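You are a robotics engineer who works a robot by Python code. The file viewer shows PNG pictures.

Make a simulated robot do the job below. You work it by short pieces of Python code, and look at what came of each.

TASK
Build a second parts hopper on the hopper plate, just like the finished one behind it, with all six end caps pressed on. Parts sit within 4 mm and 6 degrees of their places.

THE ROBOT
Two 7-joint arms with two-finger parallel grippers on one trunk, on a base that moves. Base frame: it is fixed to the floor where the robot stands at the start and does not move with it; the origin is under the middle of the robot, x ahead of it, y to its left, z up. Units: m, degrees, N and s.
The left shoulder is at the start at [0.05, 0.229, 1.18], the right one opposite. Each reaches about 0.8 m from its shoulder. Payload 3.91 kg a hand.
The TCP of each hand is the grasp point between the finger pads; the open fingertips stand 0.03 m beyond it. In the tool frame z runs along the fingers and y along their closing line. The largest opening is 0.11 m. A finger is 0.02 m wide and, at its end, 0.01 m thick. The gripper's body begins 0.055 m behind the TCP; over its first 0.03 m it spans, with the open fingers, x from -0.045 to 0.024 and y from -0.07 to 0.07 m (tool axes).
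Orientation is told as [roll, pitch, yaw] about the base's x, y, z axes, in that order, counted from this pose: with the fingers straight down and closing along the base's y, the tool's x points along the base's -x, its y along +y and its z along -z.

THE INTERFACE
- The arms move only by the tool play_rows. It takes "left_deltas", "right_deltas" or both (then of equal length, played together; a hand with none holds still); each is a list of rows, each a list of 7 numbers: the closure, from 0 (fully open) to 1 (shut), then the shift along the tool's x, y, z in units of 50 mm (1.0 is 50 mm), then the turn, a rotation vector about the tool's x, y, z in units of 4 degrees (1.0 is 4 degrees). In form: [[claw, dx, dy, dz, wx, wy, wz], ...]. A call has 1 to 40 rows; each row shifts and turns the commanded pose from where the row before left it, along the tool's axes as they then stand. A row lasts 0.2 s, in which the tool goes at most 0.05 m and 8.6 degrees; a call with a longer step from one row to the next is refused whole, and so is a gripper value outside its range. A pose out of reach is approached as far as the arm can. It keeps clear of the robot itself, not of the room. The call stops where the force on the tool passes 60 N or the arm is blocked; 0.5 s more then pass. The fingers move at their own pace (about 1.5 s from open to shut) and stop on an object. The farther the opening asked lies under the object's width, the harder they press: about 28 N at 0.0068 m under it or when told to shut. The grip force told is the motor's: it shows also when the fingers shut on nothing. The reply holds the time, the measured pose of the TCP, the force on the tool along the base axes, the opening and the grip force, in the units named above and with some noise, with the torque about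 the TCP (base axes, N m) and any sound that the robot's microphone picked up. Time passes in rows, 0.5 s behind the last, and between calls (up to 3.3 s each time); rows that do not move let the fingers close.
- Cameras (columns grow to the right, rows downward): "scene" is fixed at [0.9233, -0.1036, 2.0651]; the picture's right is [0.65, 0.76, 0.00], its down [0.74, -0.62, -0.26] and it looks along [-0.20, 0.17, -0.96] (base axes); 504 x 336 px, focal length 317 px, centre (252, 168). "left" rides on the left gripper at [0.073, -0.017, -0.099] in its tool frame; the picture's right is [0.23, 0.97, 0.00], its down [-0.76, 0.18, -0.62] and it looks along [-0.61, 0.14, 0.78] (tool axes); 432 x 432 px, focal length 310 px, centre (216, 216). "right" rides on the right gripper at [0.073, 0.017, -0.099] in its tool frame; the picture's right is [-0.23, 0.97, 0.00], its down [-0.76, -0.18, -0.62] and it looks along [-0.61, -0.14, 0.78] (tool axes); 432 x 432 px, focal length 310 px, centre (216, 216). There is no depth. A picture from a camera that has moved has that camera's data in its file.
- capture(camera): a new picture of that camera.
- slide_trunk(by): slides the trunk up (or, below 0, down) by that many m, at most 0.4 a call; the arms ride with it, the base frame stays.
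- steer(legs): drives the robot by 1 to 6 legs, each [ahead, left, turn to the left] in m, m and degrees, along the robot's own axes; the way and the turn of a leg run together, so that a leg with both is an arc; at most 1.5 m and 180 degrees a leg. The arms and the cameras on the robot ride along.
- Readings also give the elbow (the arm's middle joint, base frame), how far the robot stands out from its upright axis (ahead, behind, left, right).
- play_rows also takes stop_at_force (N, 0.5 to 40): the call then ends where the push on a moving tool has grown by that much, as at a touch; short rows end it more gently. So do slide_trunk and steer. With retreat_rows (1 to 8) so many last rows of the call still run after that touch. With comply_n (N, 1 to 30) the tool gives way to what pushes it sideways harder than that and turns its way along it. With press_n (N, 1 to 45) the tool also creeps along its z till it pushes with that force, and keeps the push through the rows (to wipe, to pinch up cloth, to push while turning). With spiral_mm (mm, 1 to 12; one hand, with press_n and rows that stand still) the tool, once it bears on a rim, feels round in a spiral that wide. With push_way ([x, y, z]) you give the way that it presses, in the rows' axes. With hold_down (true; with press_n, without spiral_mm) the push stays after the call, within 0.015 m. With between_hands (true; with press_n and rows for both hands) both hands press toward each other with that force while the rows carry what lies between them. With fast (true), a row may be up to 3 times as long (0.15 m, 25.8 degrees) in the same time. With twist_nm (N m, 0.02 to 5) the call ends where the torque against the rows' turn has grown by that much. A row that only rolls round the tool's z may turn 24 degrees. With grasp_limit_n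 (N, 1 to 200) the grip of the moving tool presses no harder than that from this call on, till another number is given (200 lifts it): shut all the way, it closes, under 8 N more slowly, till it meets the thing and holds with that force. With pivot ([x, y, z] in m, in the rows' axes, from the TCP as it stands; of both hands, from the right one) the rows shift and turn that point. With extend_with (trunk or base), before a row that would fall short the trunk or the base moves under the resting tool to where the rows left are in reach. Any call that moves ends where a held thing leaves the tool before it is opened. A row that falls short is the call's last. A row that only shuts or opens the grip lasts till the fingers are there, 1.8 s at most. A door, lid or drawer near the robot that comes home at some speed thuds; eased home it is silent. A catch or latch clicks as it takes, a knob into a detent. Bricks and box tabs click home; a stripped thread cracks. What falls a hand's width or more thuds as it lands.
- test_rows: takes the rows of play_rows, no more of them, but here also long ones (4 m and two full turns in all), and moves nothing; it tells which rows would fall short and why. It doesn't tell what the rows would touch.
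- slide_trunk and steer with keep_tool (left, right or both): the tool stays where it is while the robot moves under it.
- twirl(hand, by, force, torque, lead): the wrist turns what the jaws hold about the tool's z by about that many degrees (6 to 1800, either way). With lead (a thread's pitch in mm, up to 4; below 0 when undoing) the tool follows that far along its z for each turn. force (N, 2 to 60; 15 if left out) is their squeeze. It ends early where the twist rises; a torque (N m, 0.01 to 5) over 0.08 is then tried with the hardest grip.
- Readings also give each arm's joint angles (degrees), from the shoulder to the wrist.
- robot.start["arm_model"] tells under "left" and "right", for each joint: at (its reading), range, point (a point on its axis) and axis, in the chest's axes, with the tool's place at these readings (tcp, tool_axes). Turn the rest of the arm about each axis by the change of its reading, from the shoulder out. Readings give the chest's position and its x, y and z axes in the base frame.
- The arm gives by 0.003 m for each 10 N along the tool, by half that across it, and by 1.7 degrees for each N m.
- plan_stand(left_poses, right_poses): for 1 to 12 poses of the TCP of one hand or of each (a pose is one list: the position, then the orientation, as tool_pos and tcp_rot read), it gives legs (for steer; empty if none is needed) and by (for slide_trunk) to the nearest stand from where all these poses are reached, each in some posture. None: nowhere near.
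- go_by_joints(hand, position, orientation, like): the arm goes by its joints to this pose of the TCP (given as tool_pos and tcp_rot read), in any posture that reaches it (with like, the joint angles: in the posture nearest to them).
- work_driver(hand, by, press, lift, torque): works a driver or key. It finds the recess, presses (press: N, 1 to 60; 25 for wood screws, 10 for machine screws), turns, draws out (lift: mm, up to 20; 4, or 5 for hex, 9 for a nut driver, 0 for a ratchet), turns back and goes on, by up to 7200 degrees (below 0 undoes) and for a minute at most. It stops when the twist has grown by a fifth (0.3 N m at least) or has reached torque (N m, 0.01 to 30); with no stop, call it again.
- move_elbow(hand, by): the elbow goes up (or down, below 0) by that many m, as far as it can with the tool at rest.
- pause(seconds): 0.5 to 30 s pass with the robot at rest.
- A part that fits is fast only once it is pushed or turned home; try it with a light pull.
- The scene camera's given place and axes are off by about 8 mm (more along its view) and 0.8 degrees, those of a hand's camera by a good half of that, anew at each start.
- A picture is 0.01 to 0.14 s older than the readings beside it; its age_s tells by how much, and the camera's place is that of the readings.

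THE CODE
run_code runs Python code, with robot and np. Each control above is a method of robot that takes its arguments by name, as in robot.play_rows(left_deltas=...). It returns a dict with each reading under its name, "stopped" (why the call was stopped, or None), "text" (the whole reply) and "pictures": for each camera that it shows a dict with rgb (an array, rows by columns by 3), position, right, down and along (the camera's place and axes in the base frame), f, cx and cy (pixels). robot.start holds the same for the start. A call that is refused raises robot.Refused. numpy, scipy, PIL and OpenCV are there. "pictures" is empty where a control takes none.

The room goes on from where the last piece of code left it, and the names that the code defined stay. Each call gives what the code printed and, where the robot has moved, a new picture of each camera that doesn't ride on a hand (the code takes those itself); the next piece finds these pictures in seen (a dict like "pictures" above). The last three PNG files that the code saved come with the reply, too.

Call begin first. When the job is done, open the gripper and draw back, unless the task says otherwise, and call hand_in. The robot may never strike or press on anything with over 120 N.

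Request:
begin()

```text
The code runs in /workdir/runs/start0.
t: 0.0
left_tool_pos: [0.3852, 0.1608, 1.1358]
left_tcp_rot: [-0.1, -0.1, 0.1]
left_contact_force: [-0.6, 0.2, 0.3]
left_wrist_torque: [0.0, 0.0, 0.01]
left_gripper_width: 0.1099
left_finger_force: 0.1
left_joint angles: [109.6, 44.3, -85.4, 112.8, -69.7, 101.1, -108.9]
left_elbow: [0.2698, 0.4302, 1.2581]
right_tool_pos: [0.3234, -0.1397, 1.1952]
right_tcp_rot: [0.0, 0.1, -0.1]
right_contact_force: [-0.9, 0.1, 0.1]
right_wrist_torque: [0.01, 0.01, -0.01]
right_gripper_width: 0.11
right_finger_force: 0.0
right_joint angles: [103.1, 38.1, -62.7, 117.1, -62.3, 115.2, -92.0]
right_elbow: [0.2965, -0.4089, 1.2455]
trunk travel left (down, up): [-0.4, 0.103]
robot x, y, heading: [0.0016, 0.0023, -0.0]
stands out: [0.43, 0.295, 0.492, 0.475]
chest position: [0.0006, 0.0002, 1.1787]
chest axes: [[1.0, 0.0, 0.0], [0.0, 1.0, 0.0], [0.0, 0.0, 1.0]]
at 0 s; pictures: scene
```

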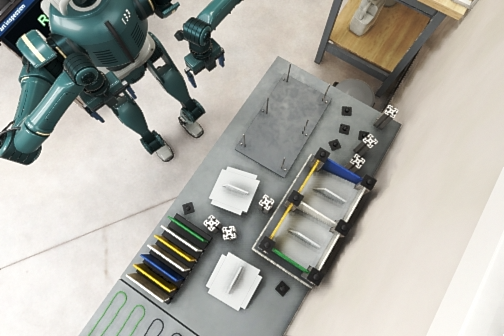

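```python
from PIL import Image
import cv2, json
print(robot.start.keys())
print({k:v for k,v in robot.start.items() if k not in('pictures','text')})
def save(p,name,scale=2,crop=None):
    im=p['rgb'] if isinstance(p,dict) else p
    if crop: im=im[crop[1]:crop[3],crop[0]:crop[2]]
    im=cv2.resize(np.ascontiguousarray(im),None,fx=scale,fy=scale,interpolation=cv2.INTER_CUBIC)
    Image.fromarray(im).save(name)
S0=robot.start['pictures']['scene']
save(S0,'s.png',4,(110,40,420,336))
for c in('left','right'):
    r=robot.capture(camera=c); p=r['pictures'][c]; save(p,c+'.png'); print({k:v for k,v in p.items() if k!='rgb'})
```

```text
dict_keys(['stopped', 'text', 't', 'left_tool_pos', 'left_tcp_rot', 'left_contact_force', 'left_wrist_torque', 'left_gripper_width', 'left_finger_force', 'left_joint angles', 'left_elbow', 'right_tool_pos', 'right_tcp_rot', 'right_contact_force', 'right_wrist_torque', 'right_gripper_width', 'right_finger_force', 'right_joint angles', 'right_elbow', 'trunk travel left (down, up)', 'robot x, y, heading', 'stands out', 'chest position', 'chest axes', 'pictures', 'arm_model'])
{'stopped': None, 't': 0.0, 'left_tool_pos': [0.3852, 0.1608, 1.1358], 'left_tcp_rot': [-0.1, -0.1, 0.1], 'left_contact_force': [-0.6, 0.2, 0.3], 'left_wrist_torque': [0.0, 0.0, 0.01], 'left_gripper_width': 0.1099, 'left_finger_force': 0.1, 'left_joint angles': [109.6, 44.3, -85.4, 112.8, -69.7, 101.1, -108.9], 'left_elbow': [0.2698, 0.4302, 1.2581], 'right_tool_pos': [0.3234, -0.1397, 1.1952], 'right_tcp_rot': [0.0, 0.1, -0.1], 'right_contact_force': [-0.9, 0.1, 0.1], 'right_wrist_torque': [0.01, 0.01, -0.01], 'right_gripper_width': 0.11, 'right_finger_force': 0.0, 'right_joint angles': [103.1, 38.1, -62.7, 117.1, -62.3, 115.2, -92.0], 'right_elbow': [0.2965, -0.4089, 1.2455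], 'trunk travel left (down, up)': [-0.4, 0.103], 'robot x, y, heading': [0.0016, 0.0023, -0.0], 'stands out': [0.43, 0.295, 0.492, 0.475], 'chest position': [0.0006, 0.0002, 1.1787], 'chest axes': [[1.0, 0.0, 0.0], [0.0, 1.0, 0.0], [0.0, 0.0, 1.0]], 'arm_model': {'left': {'at': [109.6, 44.35, -85.36, 112.81, -69.72, 101.06, -108.9], 'range': [[-66.0, 170.0], [-23.0, 147.0], [-147.0, 147.0], [2.0, 144.0], [-164.0, 164.0], [-115.0, 115.0], [-172.0, 172.0]], 'point': [[0.05, 0.1646, 0.0], [0.05, 0.229, 0.0], [0.1127, 0.294, 0.0223], [0.2714, 0.4314, 0.0806], [0.3193, 0.3497, 0.1059], [0.3844, 0.1604, 0.1452], [0.3845, 0.1604, 0.0902]], 'axis': [[0.0, -1.0, 0.0], [-0.3354, 0.0, 0.9421], [-0.6737, -0.699, -0.2399], [0.3876, -0.0578, -0.92], [-0.3189, 0.928, -0.1927], [0.9456, 0.3252, 0.0012], [-0.0014, 0.0004, 1.0]], 'slides': [False, False, False, False, False, False, False], 'tcp': [0.3847, 0.1603, -0.0448], 'tool_axes': [[-1.0, -0.0013, -0.0014], [-0.0013, 1.0, -0.0004], [0.0014, -0.0004, -1.0]]}, 'right': {'at': [103.15, 38.09, -62.71, 117.14, -62.28, 115.16, -91.95], 'range': [[-66.0, 170.0], [-23.0, 147.0], [-147.0, 147.0], [2.0, 144.0], [-164.0, 164.0], [-115.0, 115.0], [-172.0, 172.0]], 'point': [[0.05, -0.1646, 0.0], [0.05, -0.229, 0.0], [0.1213, -0.2864, 0.0167], [0.2962, -0.4063, 0.0669], [0.3169, -0.3241, 0.1163], [0.3235, -0.1397, 0.2033], [0.3235, -0.1396, 0.1483]], 'axis': [[0.0, -1.0, 0.0], [0.2275, 0.0, -0.9738], [0.7664, -0.6169, 0.179], [-0.4776, -0.3608, 0.8011], [0.0326, 0.9039, 0.4266], [-0.9994, 0.0356, 0.001], [-0.0009, 0.0015, -1.0]], 'slides': [False, False, False, False, False, False, False], 'tcp': [0.3234, -0.1394, 0.0133], 'tool_axes': [[-1.0, 0.0016, 0.0009], [0.0016, 1.0, 0.0015], [-0.0009, 0.0015, -1.0]]}}}
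{'position': array([0.3119, 0.1427, 1.2338]), 'right': array([-2.297e-01,  9.732e-01,  3.000e-04]), 'down': array([0.7607, 0.1793, 0.6239]), 'along': array([ 0.6072,  0.1436, -0.7814]), 'f': 310.0, 'cx': 216.0, 'cy': 216.0, 'age_s': 0.118}
{'position': array([ 0.2503, -0.1225,  1.291 ]), 'right': array([0.2285, 0.9735, 0.001 ]), 'down': array([ 0.7615, -0.1793,  0.6228]), 'along': array([ 0.6066, -0.1416, -0.7823]), 'f': 310.0, 'cx': 216.0, 'cy': 216.0, 'age_s': 0.112}
at 0 s; pictures: s.png, left.png, right.png
```

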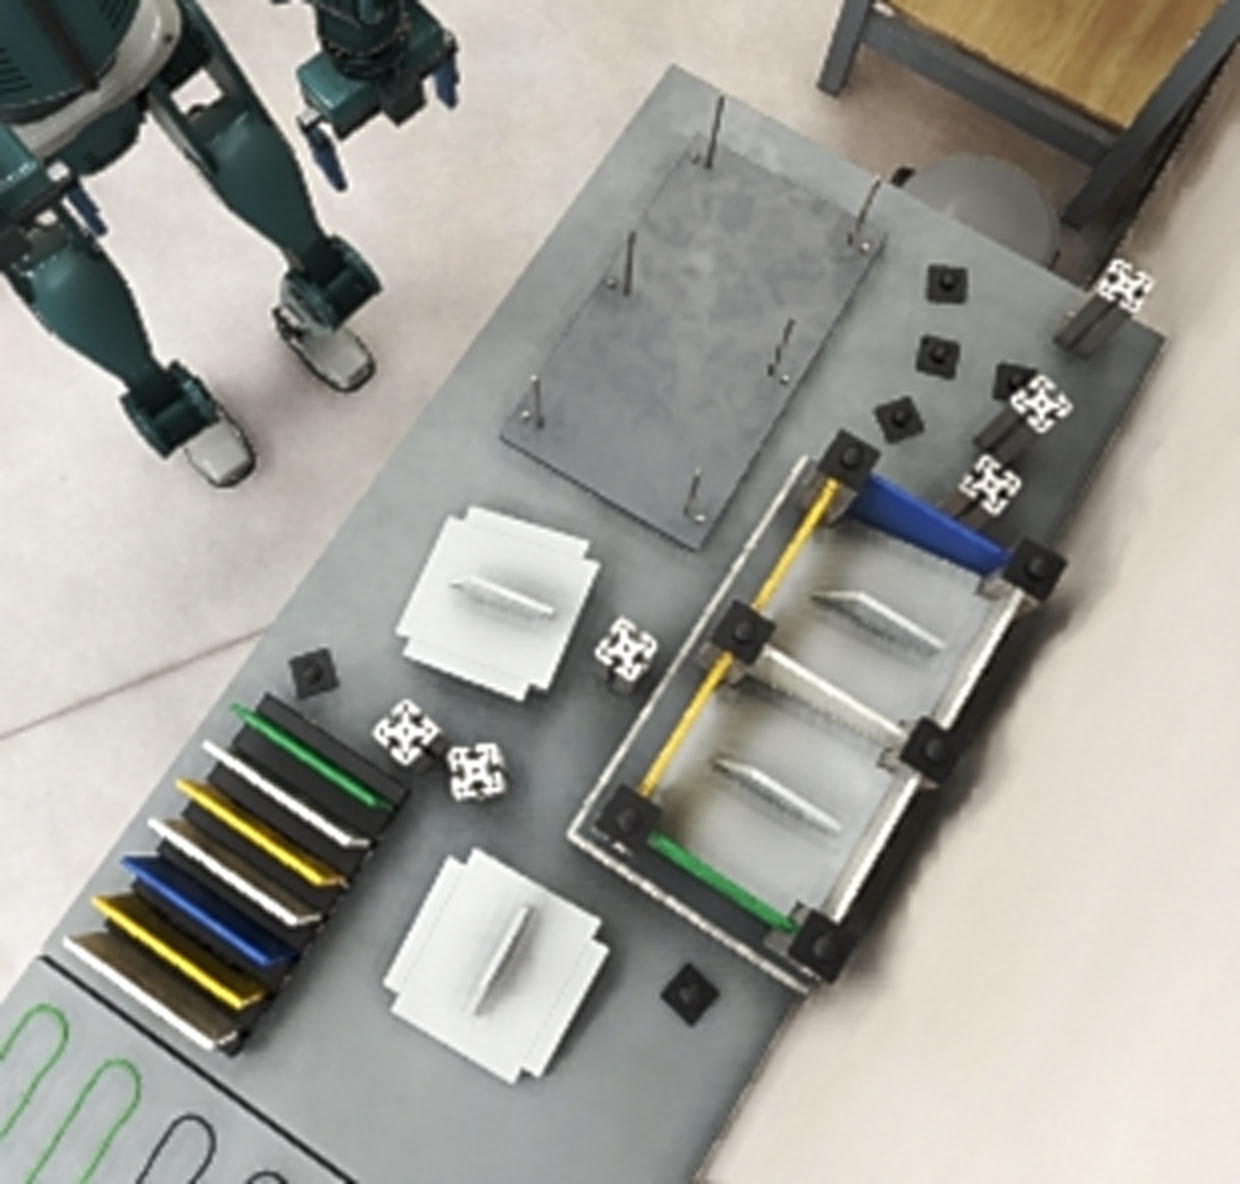

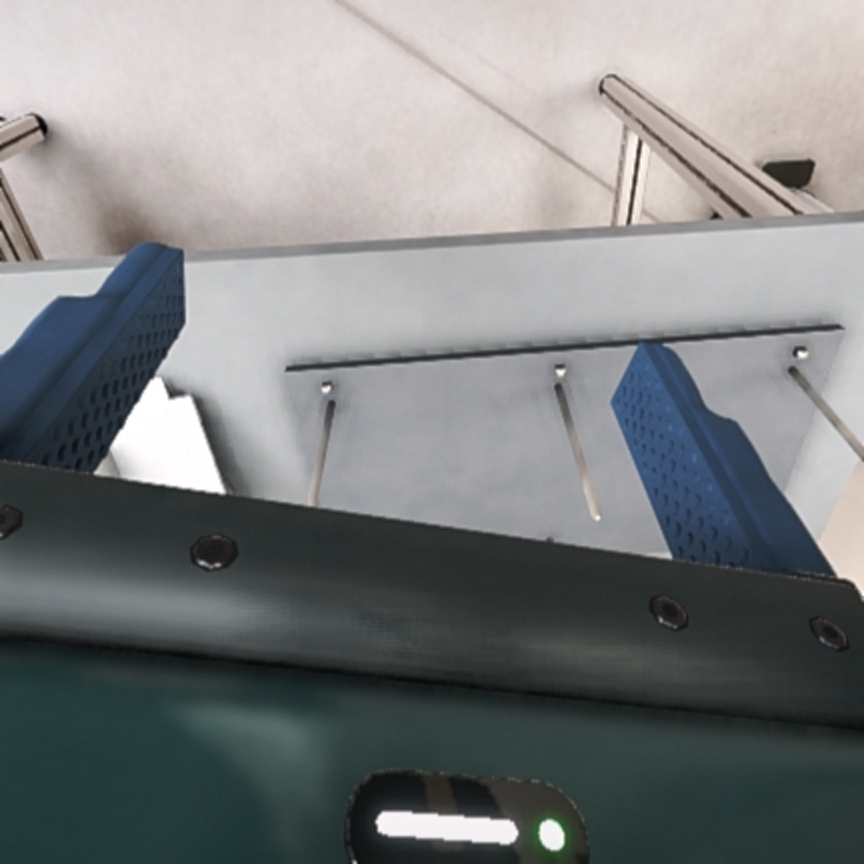

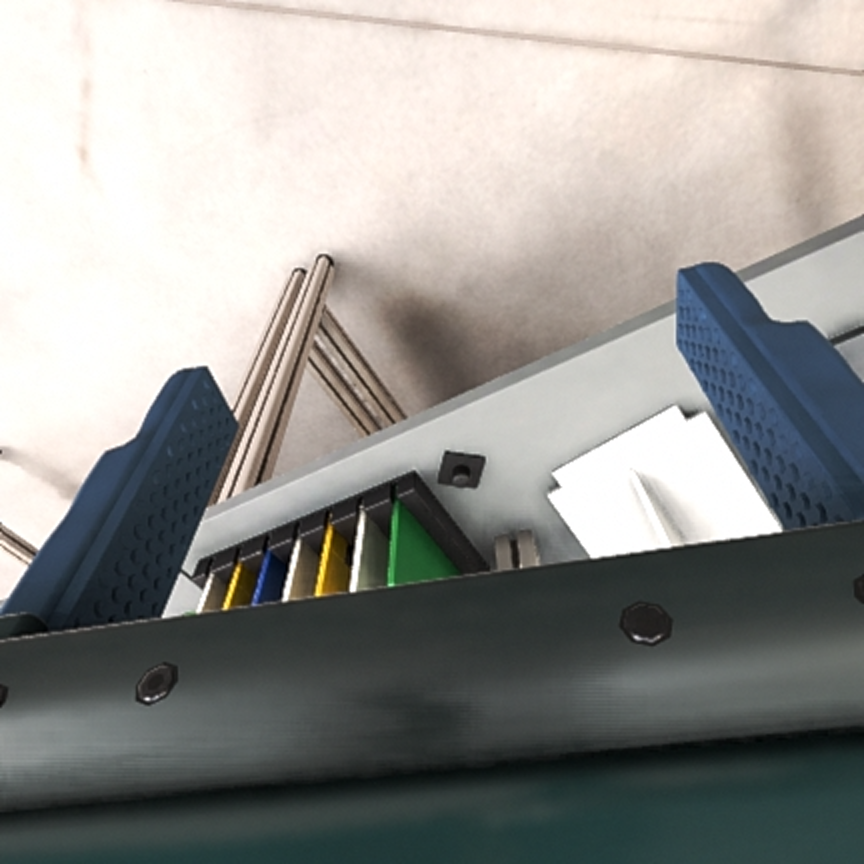

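```python
from scipy.spatial.transform import Rotation as Rot
R0=np.diag([-1.,1,-1])
def RM(rpy): return Rot.from_euler('xyz',rpy,degrees=True).as_matrix()@R0
def RPY(R): return Rot.from_matrix(R@R0.T).as_euler('xyz',degrees=True)
def ray(p,u,v):
    d=np.array(p['along'])+np.array(p['right'])*(u-p['cx'])/p['f']+np.array(p['down'])*(v-p['cy'])/p['f']
    return np.array(p['position']),d/np.linalg.norm(d)
def atz(p,u,v,z):
    o,d=ray(p,u,v); return o+d*(z-o[2])/d[2]
def proj(p,X):
    X=np.atleast_2d(X)-np.array(p['position'])
    z=X@np.array(p['along'])
    return np.squeeze(np.stack([p['cx']+p['f']*(X@np.array(p['right']))/z,p['cy']+p['f']*(X@np.array(p['down']))/z],-1))
def tri(obs):
    A=np.zeros((3,3));b=np.zeros(3)
    for p,u,v in obs:
        o,d=ray(p,u,v);M=np.eye(3)-np.outer(d,d);A+=M;b+=M@o
    X=np.linalg.solve(A,b)
    return X,[np.round(proj(p,X)-[u,v],1) for p,u,v in obs]
np.set_printoptions(precision=4,suppress=True,linewidth=150)
L0=robot.capture(camera='left')['pictures']['left']; Rr0=robot.capture(camera='right')['pictures']['right']
def s4(u,v): return (110+u/4,40+v/4)
print(tri([(S0,*s4(502,437)),(L0,286/2,370/2)]))
print(tri([(S0,*s4(700,135)),(L0,843/2,327/2)]))
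print(tri([(S0,*s4(632,233)),(L0,598/2,518/2)]))
print(tri([(S0,*s4(312,672)),(Rr0,461/2,470/2)]))
```

```text
(array([0.5696, 0.1028, 0.865 ]), [array([-1.3,  0.6]), array([3.7, 1.9])])
(array([0.4485, 0.4779, 0.8572]), [array([-1. ,  2.5]), array([9.3, 0.8])])
(array([0.5356, 0.2969, 0.9966]), [array([-1.1,  1.5]), array([6., 2.])])
(array([ 0.6346, -0.1815,  0.8603]), [array([-0.7,  0.4]), array([ 1.5, -0.2])])
at 0 s; pictures: none, as the robot has not moved
```

```python
def ortho(p,z,xr,yr,res=0.001,grid=0.1,ang=0,org=(0,0)):
    # image: up=+x , left=+y (in a frame turned by ang about org)
    xs=np.arange(xr[1],xr[0],-res); ys=np.arange(yr[1],yr[0],-res)
    Xg,Yg=np.meshgrid(xs,ys,indexing='ij')
    c,s=np.cos(np.radians(ang)),np.sin(np.radians(ang))
    P=np.stack([org[0]+c*Xg-s*Yg,org[1]+s*Xg+c*Yg,np.full_like(Xg,z)],-1).reshape(-1,3)
    uv=proj(p,P).reshape(len(xs),len(ys),2).astype(np.float32)
    im=cv2.remap(p['rgb'],uv[...,0],uv[...,1],cv2.INTER_CUBIC)
    if grid:
        for x in np.arange(np.ceil(xr[0]/grid)*grid,xr[1],grid):
            r=int(round((xr[1]-x)/res)); cv2.line(im,(0,r),(im.shape[1],r),(255,0,0),1); cv2.putText(im,'%.2f'%x,(2,r-2),0,0.4,(255,0,0))
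        for y in np.arange(np.ceil(yr[0]/grid)*grid,yr[1],grid):
            r=int(round((yr[1]-y)/res)); cv2.line(im,(r,0),(r,im.shape[0]),(255,0,0),1); cv2.putText(im,'%.2f'%y,(r+2,12),0,0.4,(255,0,0))
    return im
Image.fromarray(ortho(S0,0.85,(0.2,1.3),(-0.7,0.8),0.00125)).save('o.png')
```

```text
at 0 s; pictures: o.png
```

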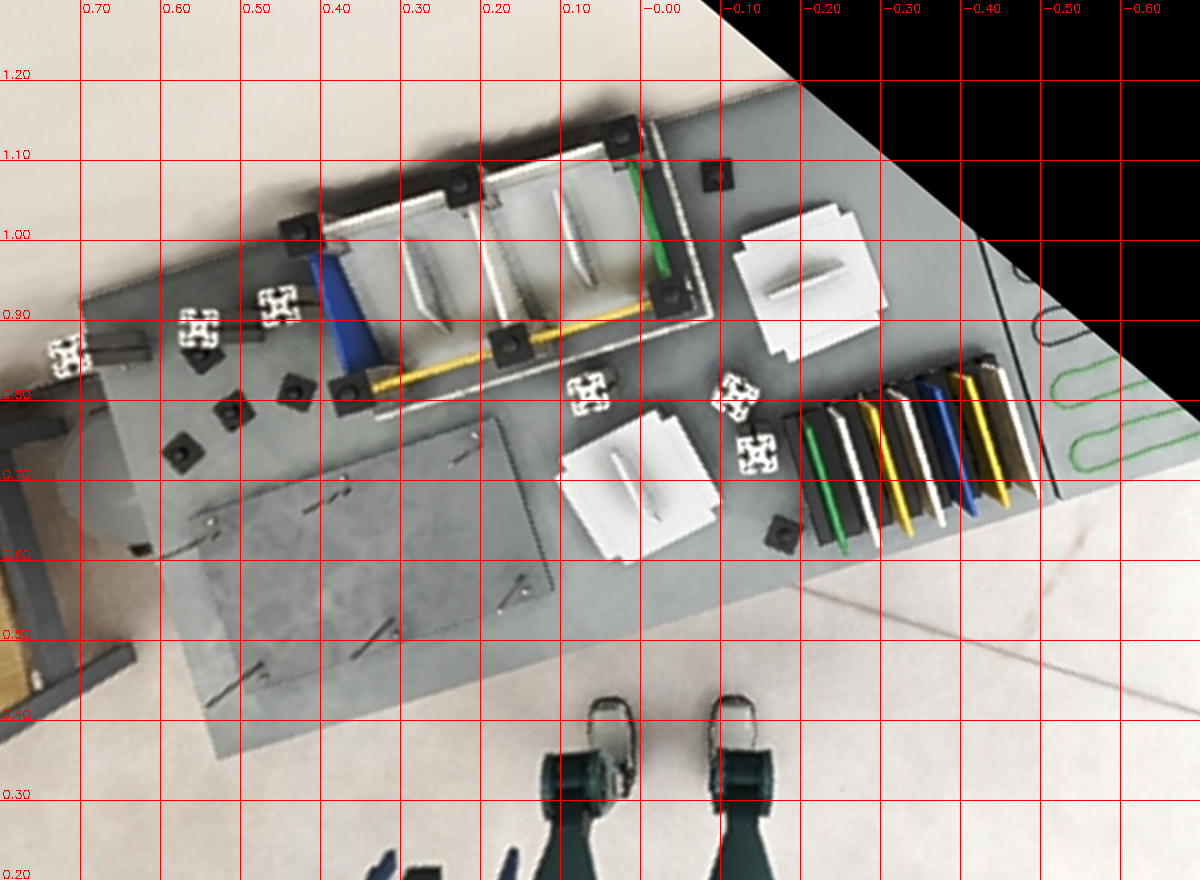

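```python
ST={}
def upd(r):
    for k,v in r.items():
        if k not in('pictures',): ST[k]=v
    return r
rs=[upd(robot.capture(camera='left')) for i in range(8)]
print(rs[0].keys()); print(rs[0]['text'])
for k in('left_tool_pos','left_tcp_rot','left_contact_force','robot x, y, heading'):
    if k in rs[0]: a=np.array([r[k] for r in rs]); print(k,a.mean(0),a.std(0))
print(np.array([r['pictures']['left']['position'] for r in rs]))
for uv in[(345,385),(225,480)]: print(atz(S0,*s4(*uv),0.03))
print(robot.test_rows(left_deltas=[[0,-6,0,2,0,0,0]]))
```

```text
dict_keys(['stopped', 'text', 'taken', 'pictures'])
taken
[[0.3119 0.1427 1.2338]
 [0.3119 0.1427 1.2338]
 [0.3119 0.1427 1.2338]
 [0.3119 0.1427 1.2338]
 [0.3119 0.1427 1.2338]
 [0.3119 0.1427 1.2338]
 [0.3119 0.1427 1.2338]
 [0.3119 0.1427 1.2338]]
[0.0804 0.1103 0.03  ]
[ 0.0852 -0.1466  0.03  ]
{'stopped': None, 'text': 'left hand would fall short: row 1 (row 1: the arm is stretched; short by 0.032 m and 0.0 degrees; no clear posture reaches the last pose from here; it does with the base 0.1 m ahead and 0.0 to the left; it does with the tool turned by [0.0, -30.0, 0.0] degrees about the base axes; with extend_with the robot looks for a place from which the rows are in reach)', 'left hand would fall short': 'row 1 (row 1: the arm is stretched; short by 0.032 m and 0.0 degrees; no clear posture reaches the last pose from here; it does with the base 0.1 m ahead and 0.0 to the left; it does with the tool turned by [0.0, -30.0, 0.0] degrees about the base axes; with extend_with the robot looks for a place from which the rows are in reach)', 'pictures': {}}
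at 0 s; pictures: scene
```

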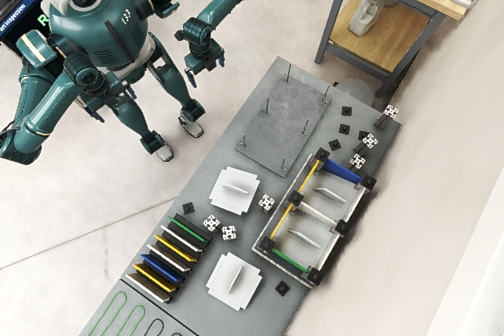

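```python
rs=[];cs=[]
for i in range(6):
    rs.append(upd(robot.pause(seconds=0.5))); cs.append(robot.capture(camera='left')['pictures']['left'])
print(rs[0]['text'])
for k in('left_tool_pos','left_tcp_rot','left_contact_force','robot x, y, heading','left_joint angles'):
    a=np.array([r[k] for r in rs]); print(k,a.mean(0),a.std(0))
for c in cs: print(c['position'],c['along'],c['right'])
```

```text
t: 0.5
left_tool_pos: [0.3851, 0.1608, 1.1357]
left_tcp_rot: [-0.1, -0.1, 0.1]
left_contact_force: [-0.5, 0.9, 0.9]
left_mean force: [-0.21, -0.13, 0.14]
left_wrist_torque: [0.03, -0.03, 0.01]
left_gripper_width: 0.1099
left_finger_force: 0.0
left_joint angles: [109.6, 44.3, -85.4, 112.8, -69.7, 101.1, -108.9]
left_elbow: [0.2698, 0.4302, 1.2581]
right_tool_pos: [0.3234, -0.1397, 1.1952]
right_tcp_rot: [0.0, 0.1, -0.1]
right_contact_force: [0.9, 0.2, -0.2]
right_mean force: [0.02, -0.18, -0.04]
right_wrist_torque: [-0.04, 0.0, 0.05]
right_gripper_width: 0.11
right_finger_force: 0.1
right_joint angles: [103.2, 38.1, -62.7, 117.1, -62.3, 115.2, -92.0]
right_elbow: [0.2965, -0.4089, 1.2455]
trunk travel left (down, up): [-0.4, 0.103]
robot x, y, heading: [0.0016, 0.0023, -0.0]
stands out: [0.43, 0.295, 0.492, 0.475]
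chest position: [0.0006, 0.0002, 1.1787]
chest axes: [[1.0, 0.0, 0.0], [0.0, 1.0, 0.0], [0.0, 0.0, 1.0]]
left_tool_pos [0.3852 0.1608 1.1358] [0. 0. 0.]
left_tcp_rot [-0.1 -0.1  0.1] [0. 0. 0.]
left_contact_force [-0.   0.3 -0.2] [0.3055 0.4397 0.6028]
robot x, y, heading [0.0016 0.0023 0.    ] [0. 0. 0.]
left_joint angles [ 109.6   44.3  -85.4  112.8  -69.7  101.1 -108.9] [0. 0. 0. 0. 0. 0. 0.]
[0.3119 0.1426 1.2338] [ 0.6072  0.1436 -0.7815] [-0.2295  0.9733  0.0004]
[0.3119 0.1426 1.2338] [ 0.6073  0.1436 -0.7814] [-0.2296  0.9733  0.0003]
[0.3119 0.1427 1.2338] [ 0.6073  0.1436 -0.7814] [-0.2297  0.9733  0.0003]
[0.3119 0.1427 1.2338] [ 0.6072  0.1436 -0.7815] [-0.2297  0.9732  0.0003]
[0.3119 0.1427 1.2338] [ 0.6072  0.1436 -0.7815] [-0.2297  0.9732  0.0003]
[0.3119 0.1427 1.2338] [ 0.6072  0.1436 -0.7814] [-0.2297  0.9733  0.0003]
at 3 s; pictures: scene
```

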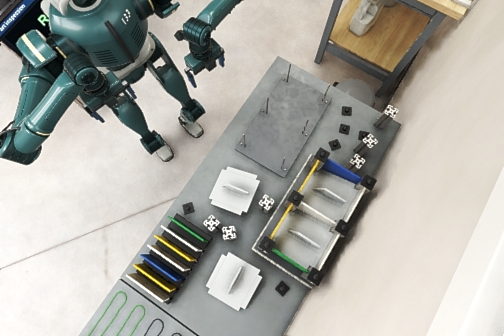

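```python
TH=17.3
RT=Rot.from_euler('z',TH,degrees=True).as_matrix()
def W(p): return RT@np.array(p,float)       # table -> base
def T(p): return RT.T@np.array(p,float)     # base -> table
def RTab(yaw=0,pitch=0,roll=0):
    # tool orientation in table terms; pitch<0 : fingers lean ahead
    return RT@RM([roll,pitch,yaw])
CLAW={'left':0.,'right':0.}
def pose(h): return np.array(ST[h+'_tool_pos']),RM(ST[h+'_tcp_rot'])
def mkrows(p0,Ra,p1,Rb,claw,step=0.03,astep=6.0,n=None):
    rv=Rot.from_matrix(Ra.T@Rb).as_rotvec(degrees=True)
    if n is None: n=max(1,int(np.ceil(max(np.linalg.norm(p1-p0)/step,np.linalg.norm(rv)/astep))))
    rows=[];R=Ra.copy();d=(p1-p0)/n;dR=Rot.from_rotvec(rv/n,degrees=True).as_matrix()
    for i in range(n):
        rows.append([float(claw)]+[float(x) for x in (R.T@d)/0.05]+[float(x) for x in rv/n/4]); R=R@dR
    return rows
def show(h,r=None):
    p,R=pose(h)
    print(h,'T',T(p).round(4),'rpy',RPY(RT.T@R).round(1),'F',T(ST[h+'_contact_force']).round(1),'M',T(ST[h+'_wrist_torque']).round(2),'w',ST[h+'_gripper_width'],'g',ST[h+'_finger_force'],'| stop:',ST.get('stopped'))
STD=None
def extra(r):
    ks=[k for k in r if k not in STD and 'mean force' not in k]
    for k in ks: print('   !',k,':',r[k])
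STD=set(robot.start.keys())
def play(h,rows,**kw):
    r=None
    for i in range(0,len(rows),40):
        r=upd(robot.play_rows(**{h+'_deltas':rows[i:i+40]},**kw)); extra(r)
        if r['stopped']: print('STOPPED',r['stopped']); break
    return r
def go(h,pT=None,R=None,claw=None,step=0.03,astep=6.0,check=True,quiet=False,**kw):
    p0,Ra=pose(h)
    p1=p0 if pT is None else W(pT); Rb=Ra if R is None else R
    if claw is not None: CLAW[h]=claw
    rows=mkrows(p0,Ra,p1,Rb,CLAW[h],step,astep)
    if check:
        t=robot.test_rows(**{h+'_deltas':rows if len(rows)<=40 else mkrows(p0,Ra,p1,Rb,CLAW[h],n=40)})
        if 'fall short' in t['text'] and 'no row' not in t['text']:
            raise RuntimeError(t['text'])
    r=play(h,rows,**kw)
    if not quiet: show(h)
    return r
def drive(u,v,head=0):
    x,y,hd=ST['robot x, y, heading']; tgt=W([u,v,0])
    d=Rot.from_euler('z',-hd,degrees=True).apply([tgt[0]-x,tgt[1]-y,0]); dh=TH+head-hd
    legs=[]
    if abs(dh)>1.0:
        legs.append([0,0,dh]); d=Rot.from_euler('z',-dh,degrees=True).apply(d)
    legs.append([float(d[0]),float(d[1]),0])
    r=upd(robot.steer(legs=legs)); extra(r)
    x,y,hd=ST['robot x, y, heading']; print('robot at',T([x,y,0])[:2].round(3),round(hd-TH,1),r['stopped'],ST['stands out'])
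def cap(h): return robot.capture(camera=h)['pictures'][h]
print(robot.test_rows(left_deltas=[[0,0,0,-1,0,0,0]])['text'])
r=upd(robot.slide_trunk(by=0.06))
drive(0.22,-0.05)
show('left');show('right')
```

```text
every row is in reach
robot at [ 0.218 -0.053] 0.0 None [0.43, 0.295, 0.492, 0.475]
left T [0.6017 0.1072 1.1942] rpy [ 0.1 -0.2 -0.1] F [-0.1 -0.5 -0.8] M [-0.01  0.01 -0.01] w 0.1099 g 0.1 | stop: None
right T [ 0.5406 -0.1926  1.2534] rpy [ 0.1  0.1 -0.3] F [-0.2  0.3 -0.9] M [-0.03 -0.    0.01] w 0.11 g 0.0 | stop: None
at 7 s; pictures: scene
```

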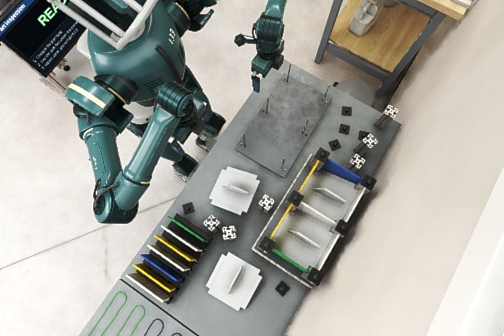

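```python
def go(h,pT=None,R=None,claw=None,step=0.03,astep=6.0,check=True,quiet=False,**kw):
    p0,Ra=pose(h)
    p1=p0 if pT is None else W(pT); Rb=Ra if R is None else R
    if claw is not None: CLAW[h]=claw
    rows=mkrows(p0,Ra,p1,Rb,CLAW[h],step,astep)
    if check:
        t=robot.test_rows(**{h+'_deltas':rows if len(rows)<=40 else mkrows(p0,Ra,p1,Rb,CLAW[h],n=40)})
        if 'every row is in reach' not in t['text']: raise RuntimeError(t['text'])
    r=play(h,rows,**kw)
    if not quiet: show(h)
    return r
V={}
def snap(h,name,scale=2.5,sv=True):
    p=cap(h); p['hand']=h; p['tcp'],p['R']=pose(h); V[name]=p
    if sv: save(p,name+'.png',scale,(0,0,432,330))
    return p
go('left',[0.60,0.12,1.16],RTab()); snap('left','a1')
go('left',[0.72,0.05,1.17],RTab(pitch=-15)); snap('left','a2')
go('left',[0.78,0.22,1.15],RTab(pitch=-10)); snap('left','a3')
```

```text
! left joints allow a turn about the tool's z of : [60.0, -290.0]
left T [0.602  0.1205 1.1599] rpy [ 0.  -0.1 -0.1] F [1.2 0.2 0. ] M [-0.03 -0.01  0.01] w 0.1099 g 0.1 | stop: None
   ! left joints allow a turn about the tool's z of : [50.0, -280.0]
left T [0.718  0.0507 1.1697] rpy [ -0.1 -14.4   0. ] F [-0.6  0.1 -0.1] M [ 0.   -0.02 -0.01] w 0.1099 g 0.1 | stop: None
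   ! left joints allow a turn about the tool's z of : [20.0, -310.0]
left T [0.7791 0.2202 1.151 ] rpy [  0.  -10.3  -0. ] F [ 0.2 -0.5 -0.2] M [-0.   -0.01 -0.02] w 0.1099 g 0.1 | stop: None
at 11 s; pictures: scene, a1.png, a2.png, a3.png
```

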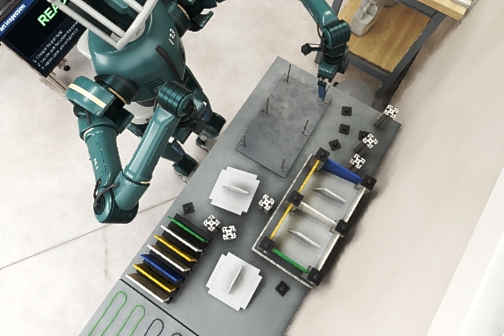

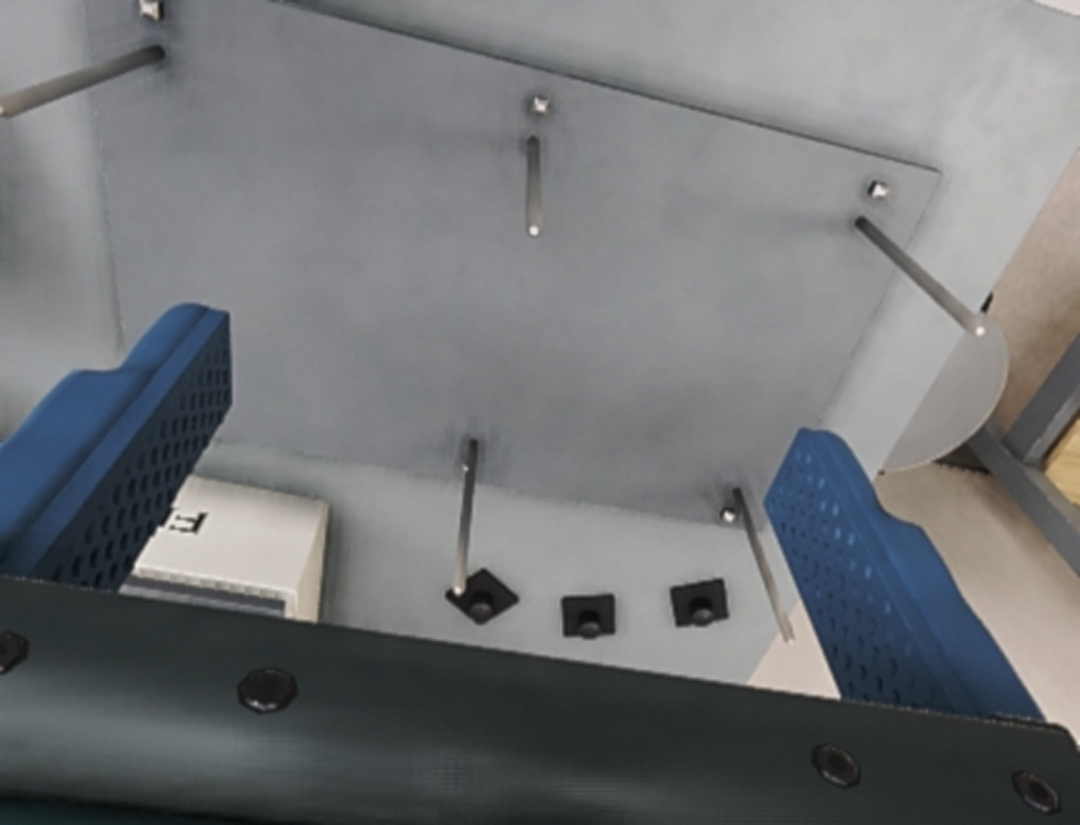

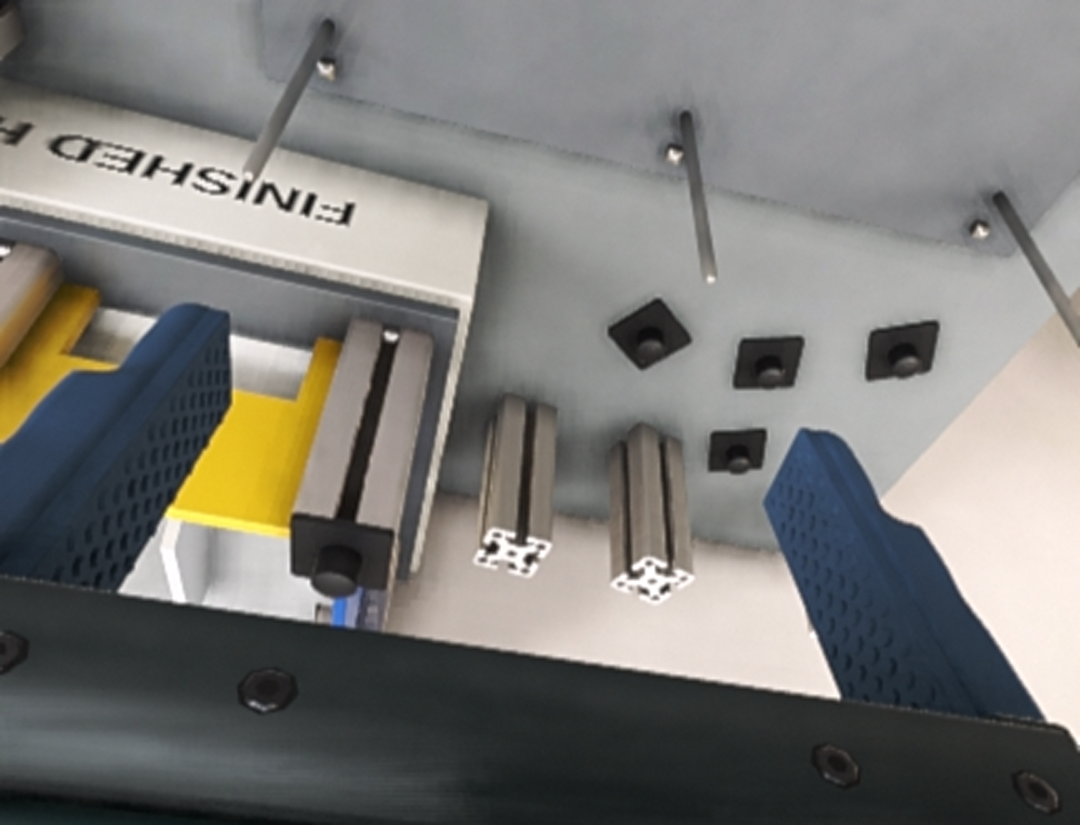

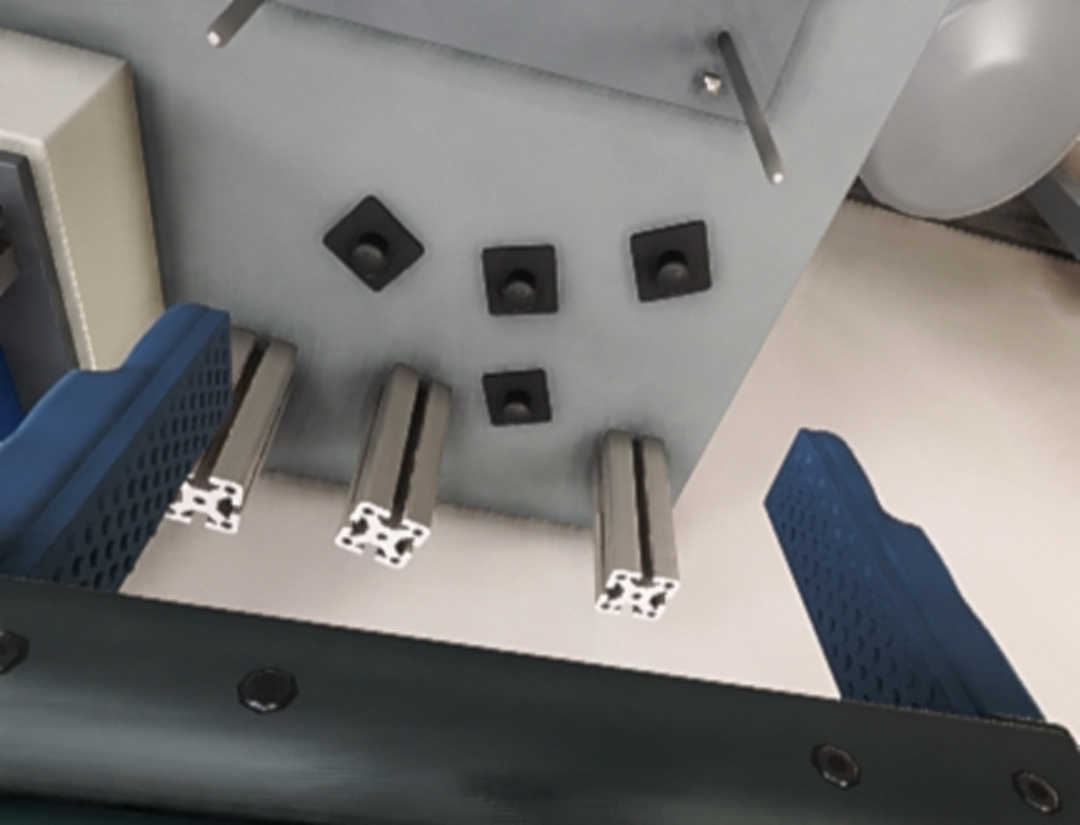

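```python
STD|={"left joints allow a turn about the tool's z of ","right joints allow a turn about the tool's z of ","left joints allow a turn about the tool's z of","right joints allow a turn about the tool's z of"}
def snap(h,name,scale=2.5,sv=True):
    p=cap(h); p['hand']=h; p['tcp'],p['R']=pose(h); V[name]=p
    if sv: save(p,name+'.png',scale,(0,0,432,300))
    return p
go('right',[0.52,-0.40,1.25],RTab())
go('left',[0.70,0.10,1.22],RTab(pitch=-15))
go('left',[0.72,-0.10,1.22],RTab(pitch=-25,yaw=-10)); snap('left','a4')
go('left',[0.66,-0.08,1.10],RTab(pitch=-45,yaw=-15)); snap('left','a5')
go('left',[0.74,-0.04,1.22],RTab(pitch=-25,yaw=-10))
go('left',[0.85,-0.04,1.24],RTab(pitch=-22,yaw=-15)); snap('left','a6')
```

```text
right T [ 0.5217 -0.399   1.2501] rpy [ 0.2  0.1 -0.2] F [-0.6  0.6  0.3] M [0.02 0.04 0.  ] w 0.11 g 0.0 | stop: None
left T [0.7033 0.0972 1.2197] rpy [ -0.  -14.9   0.4] F [ 0.4 -0.   0.1] M [-0.01  0.03  0.01] w 0.1099 g 0.0 | stop: None
left T [ 0.7167 -0.0985  1.2206] rpy [  0.2 -24.9 -10.3] F [ 0.  -0.2  0.5] M [-0.02 -0.   -0.03] w 0.1099 g 0.1 | stop: None
left T [ 0.6606 -0.0808  1.0996] rpy [ -0.2 -45.1 -14.9] F [ 0.5 -0.8  0.1] M [-0.03  0.01  0.06] w 0.1099 g 0.2 | stop: None
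left T [ 0.7404 -0.0404  1.2196] rpy [  0.  -25.1 -10.1] F [ 0.1 -0.9 -0.1] M [0.01 0.02 0.  ] w 0.1099 g 0.0 | stop: None
left T [ 0.8504 -0.0351  1.2405] rpy [  0.1 -22.  -15. ] F [ 0.4 -0.7  1.7] M [ 0.02 -0.02  0.01] w 0.1099 g 0.1 | stop: None
at 21 s; pictures: scene, a4.png, a5.png, a6.png
```

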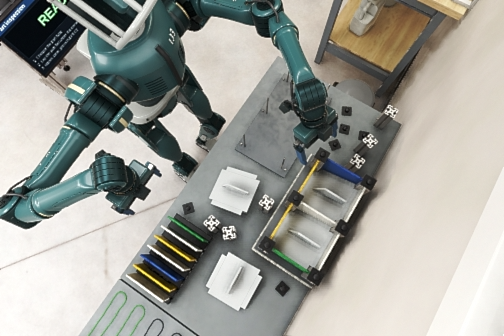

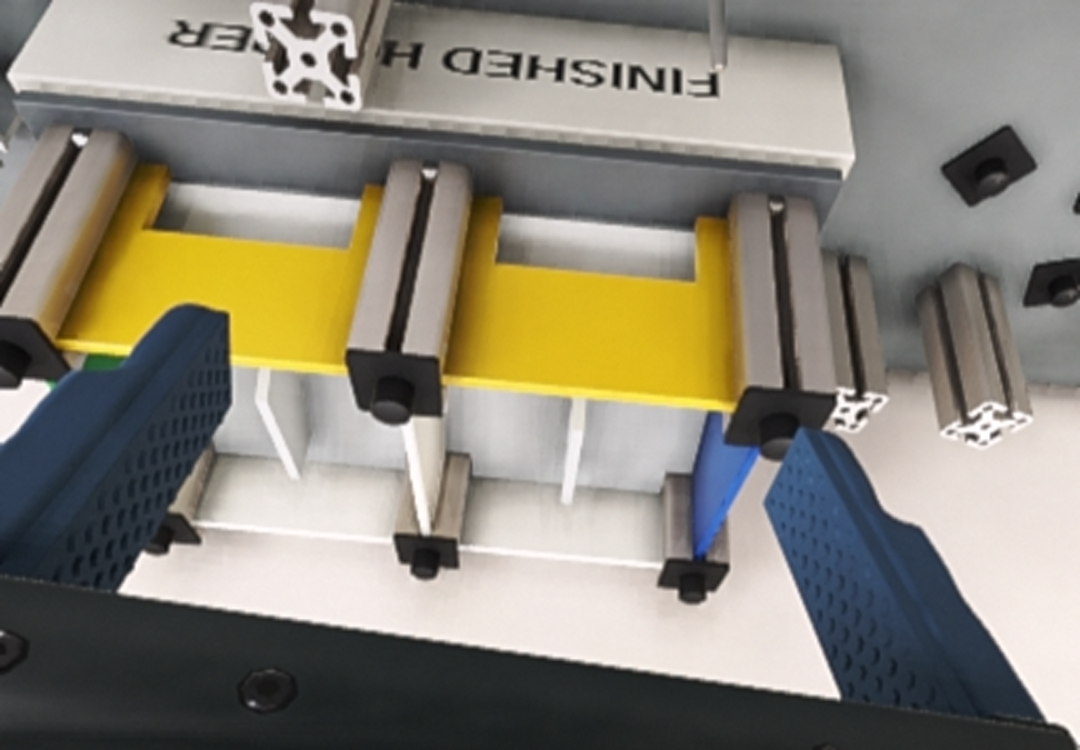

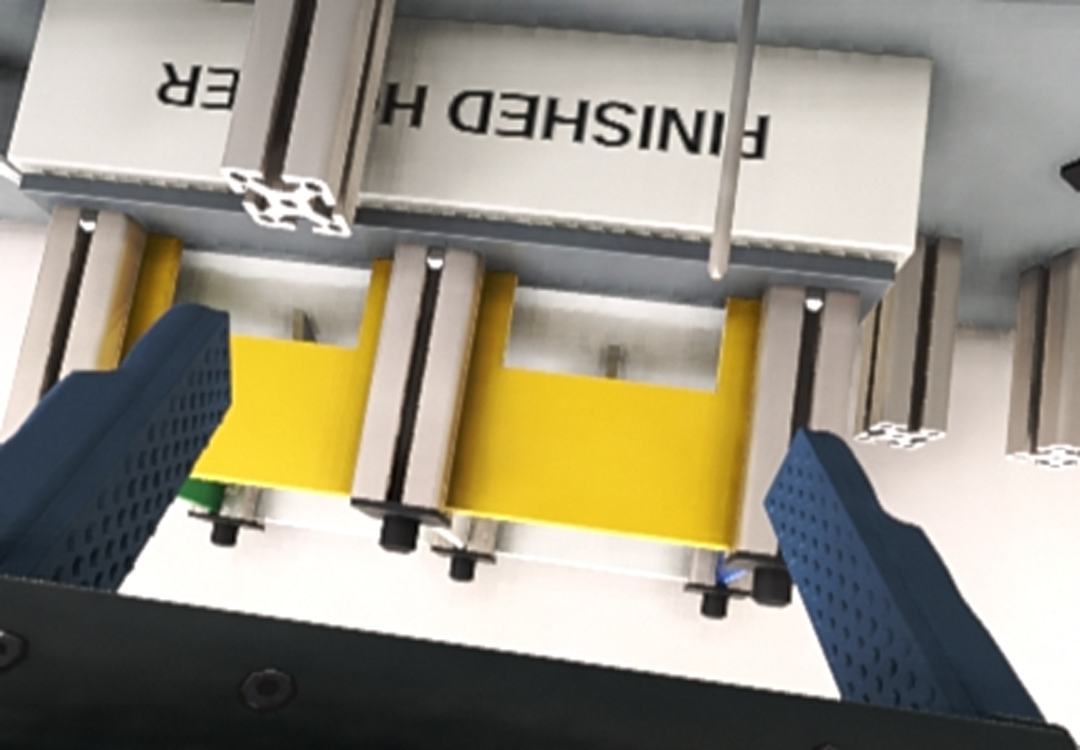

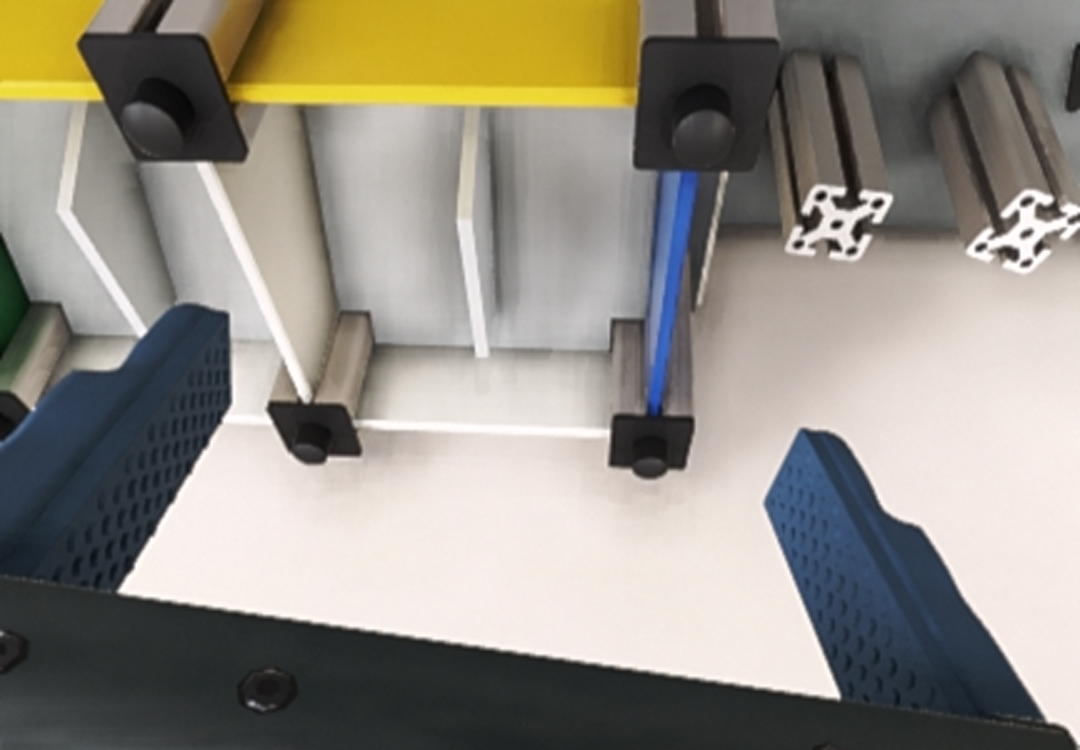

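```python
go('left',[0.62,0.15,1.22],RTab())
go('right',[0.58,-0.22,1.13],RTab()); snap('right','b1')
go('right',[0.72,-0.36,1.18],RTab(yaw=0)); snap('right','b2')
go('right',[0.56,-0.52,1.16],RTab(yaw=0,pitch=5)); snap('right','b3')
```

```text
left T [0.6169 0.1448 1.2199] rpy [-0.  -0.3  0.3] F [-0.5 -0.5 -0.4] M [-0.02 -0.   -0.02] w 0.1099 g 0.0 | stop: None
right T [ 0.5825 -0.2199  1.1282] rpy [-0.1 -0.1 -0.3] F [ 0.3 -0.5 -0.1] M [0.03 0.02 0.01] w 0.11 g 0.0 | stop: None
right T [ 0.7179 -0.3593  1.1808] rpy [ 0.1  0.1 -0.1] F [0.3 0.6 0.5] M [ 0.01 -0.01  0.01] w 0.11 g 0.0 | stop: None
right T [ 0.5608 -0.5218  1.1588] rpy [ 0.   4.8 -0.1] F [0.  0.4 0. ] M [ 0.02 -0.01 -0.01] w 0.11 g 0.1 | stop: None
at 30 s; pictures: scene, b1.png, b2.png, b3.png
```

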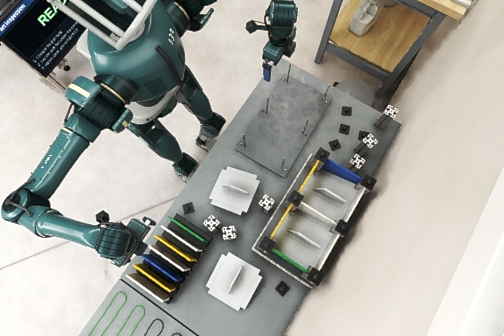

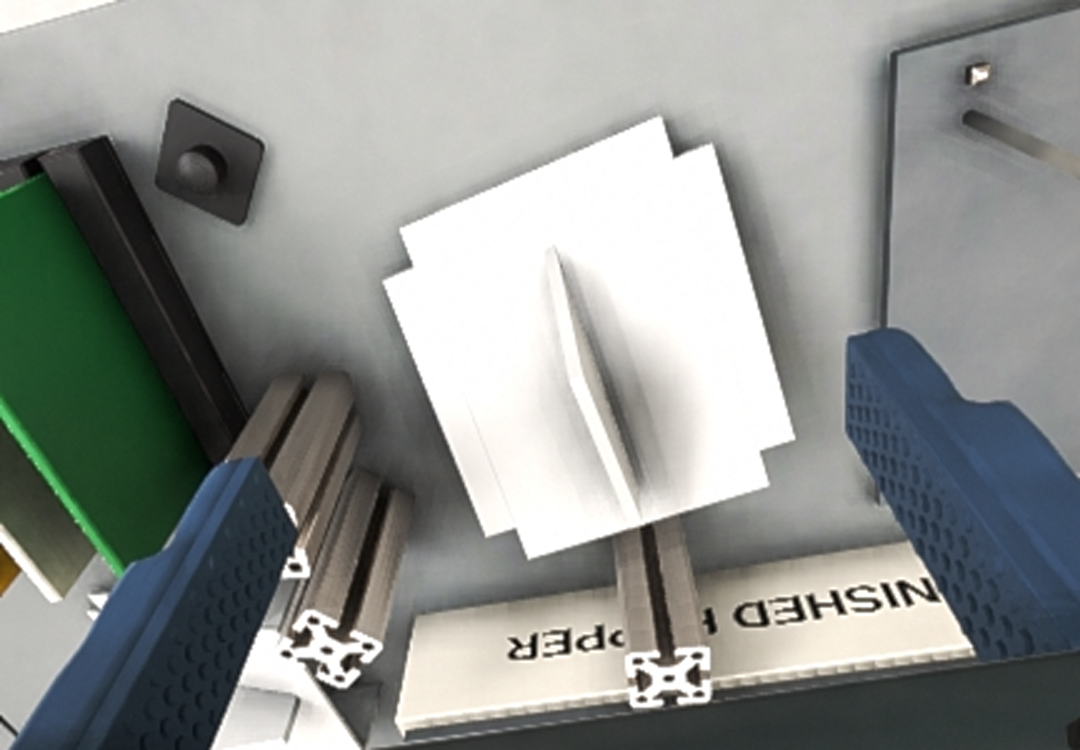

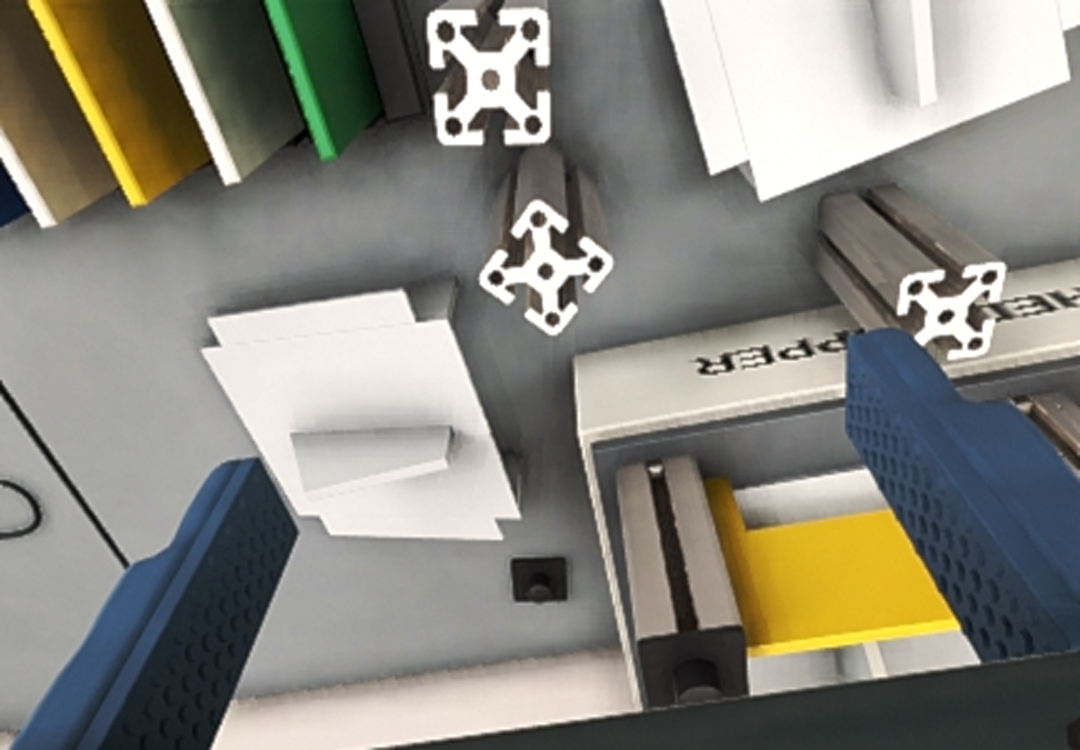

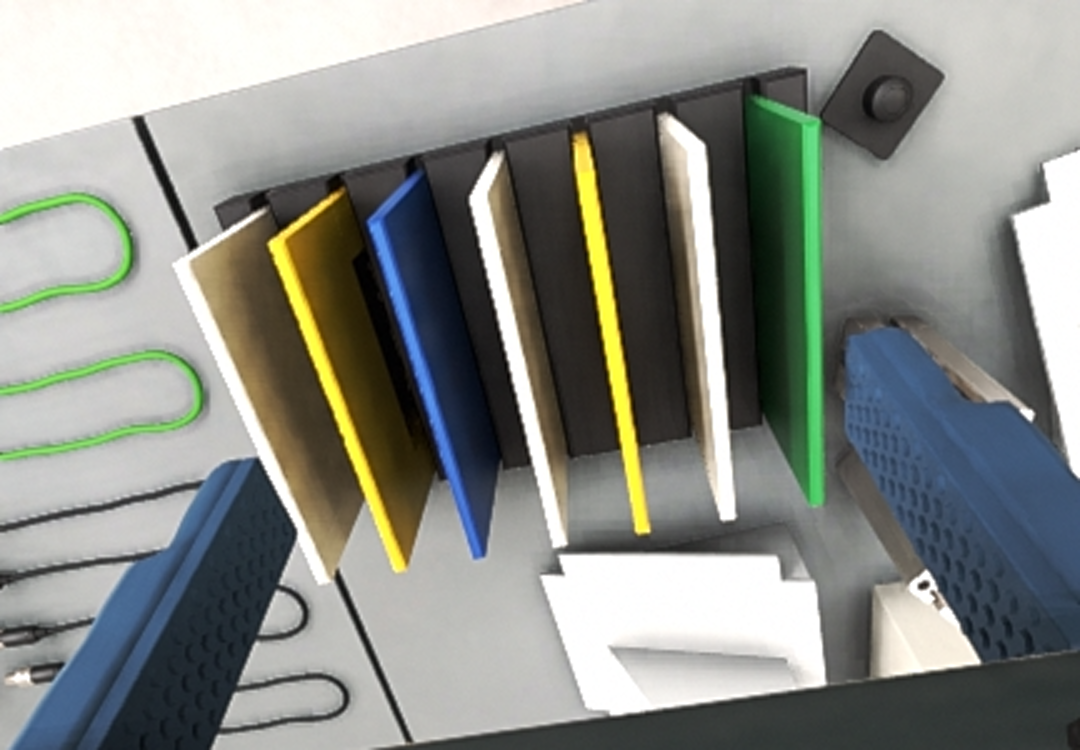

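```python
for n,p in V.items():
    Rc=np.stack([p['right'],p['down'],p['along']],1)
    print(n,p['hand'],p['R'].T@(p['position']-p['tcp']),(p['R'].T@Rc).T.ravel().round(3))
```

```text
a1 left [ 0.0729 -0.0172 -0.0997] [ 0.228  0.974  0.001 -0.761  0.179 -0.623 -0.607  0.141  0.782]
a2 left [ 0.0733 -0.0179 -0.1008] [ 0.227  0.974 -0.001 -0.761  0.177 -0.624 -0.608  0.142  0.781]
a3 left [ 0.0717 -0.0172 -0.0984] [ 0.226  0.974 -0.001 -0.76   0.176 -0.625 -0.609  0.143  0.78 ]
a4 left [ 0.0732 -0.0167 -0.0976] [ 0.229  0.974 -0.001 -0.761  0.178 -0.624 -0.607  0.143  0.782]
a5 left [ 0.073  -0.0171 -0.0974] [ 0.229  0.973 -0.003 -0.762  0.177 -0.623 -0.606  0.145  0.782]
a6 left [ 0.0731 -0.0183 -0.1004] [ 0.226  0.974  0.002 -0.76   0.178 -0.626 -0.61   0.14   0.78 ]
b1 right [ 0.0748  0.0156 -0.0968] [-0.227  0.974 -0.    -0.762 -0.178 -0.622 -0.606 -0.141  0.783]
b2 right [ 0.0749  0.0175 -0.0959] [-0.227  0.974 -0.    -0.762 -0.178 -0.622 -0.606 -0.141  0.783]
b3 right [ 0.0726  0.0176 -0.0967] [-0.229  0.973  0.001 -0.763 -0.179 -0.622 -0.605 -0.143  0.783]
at 30 s; pictures: none, as the robot has not moved
```

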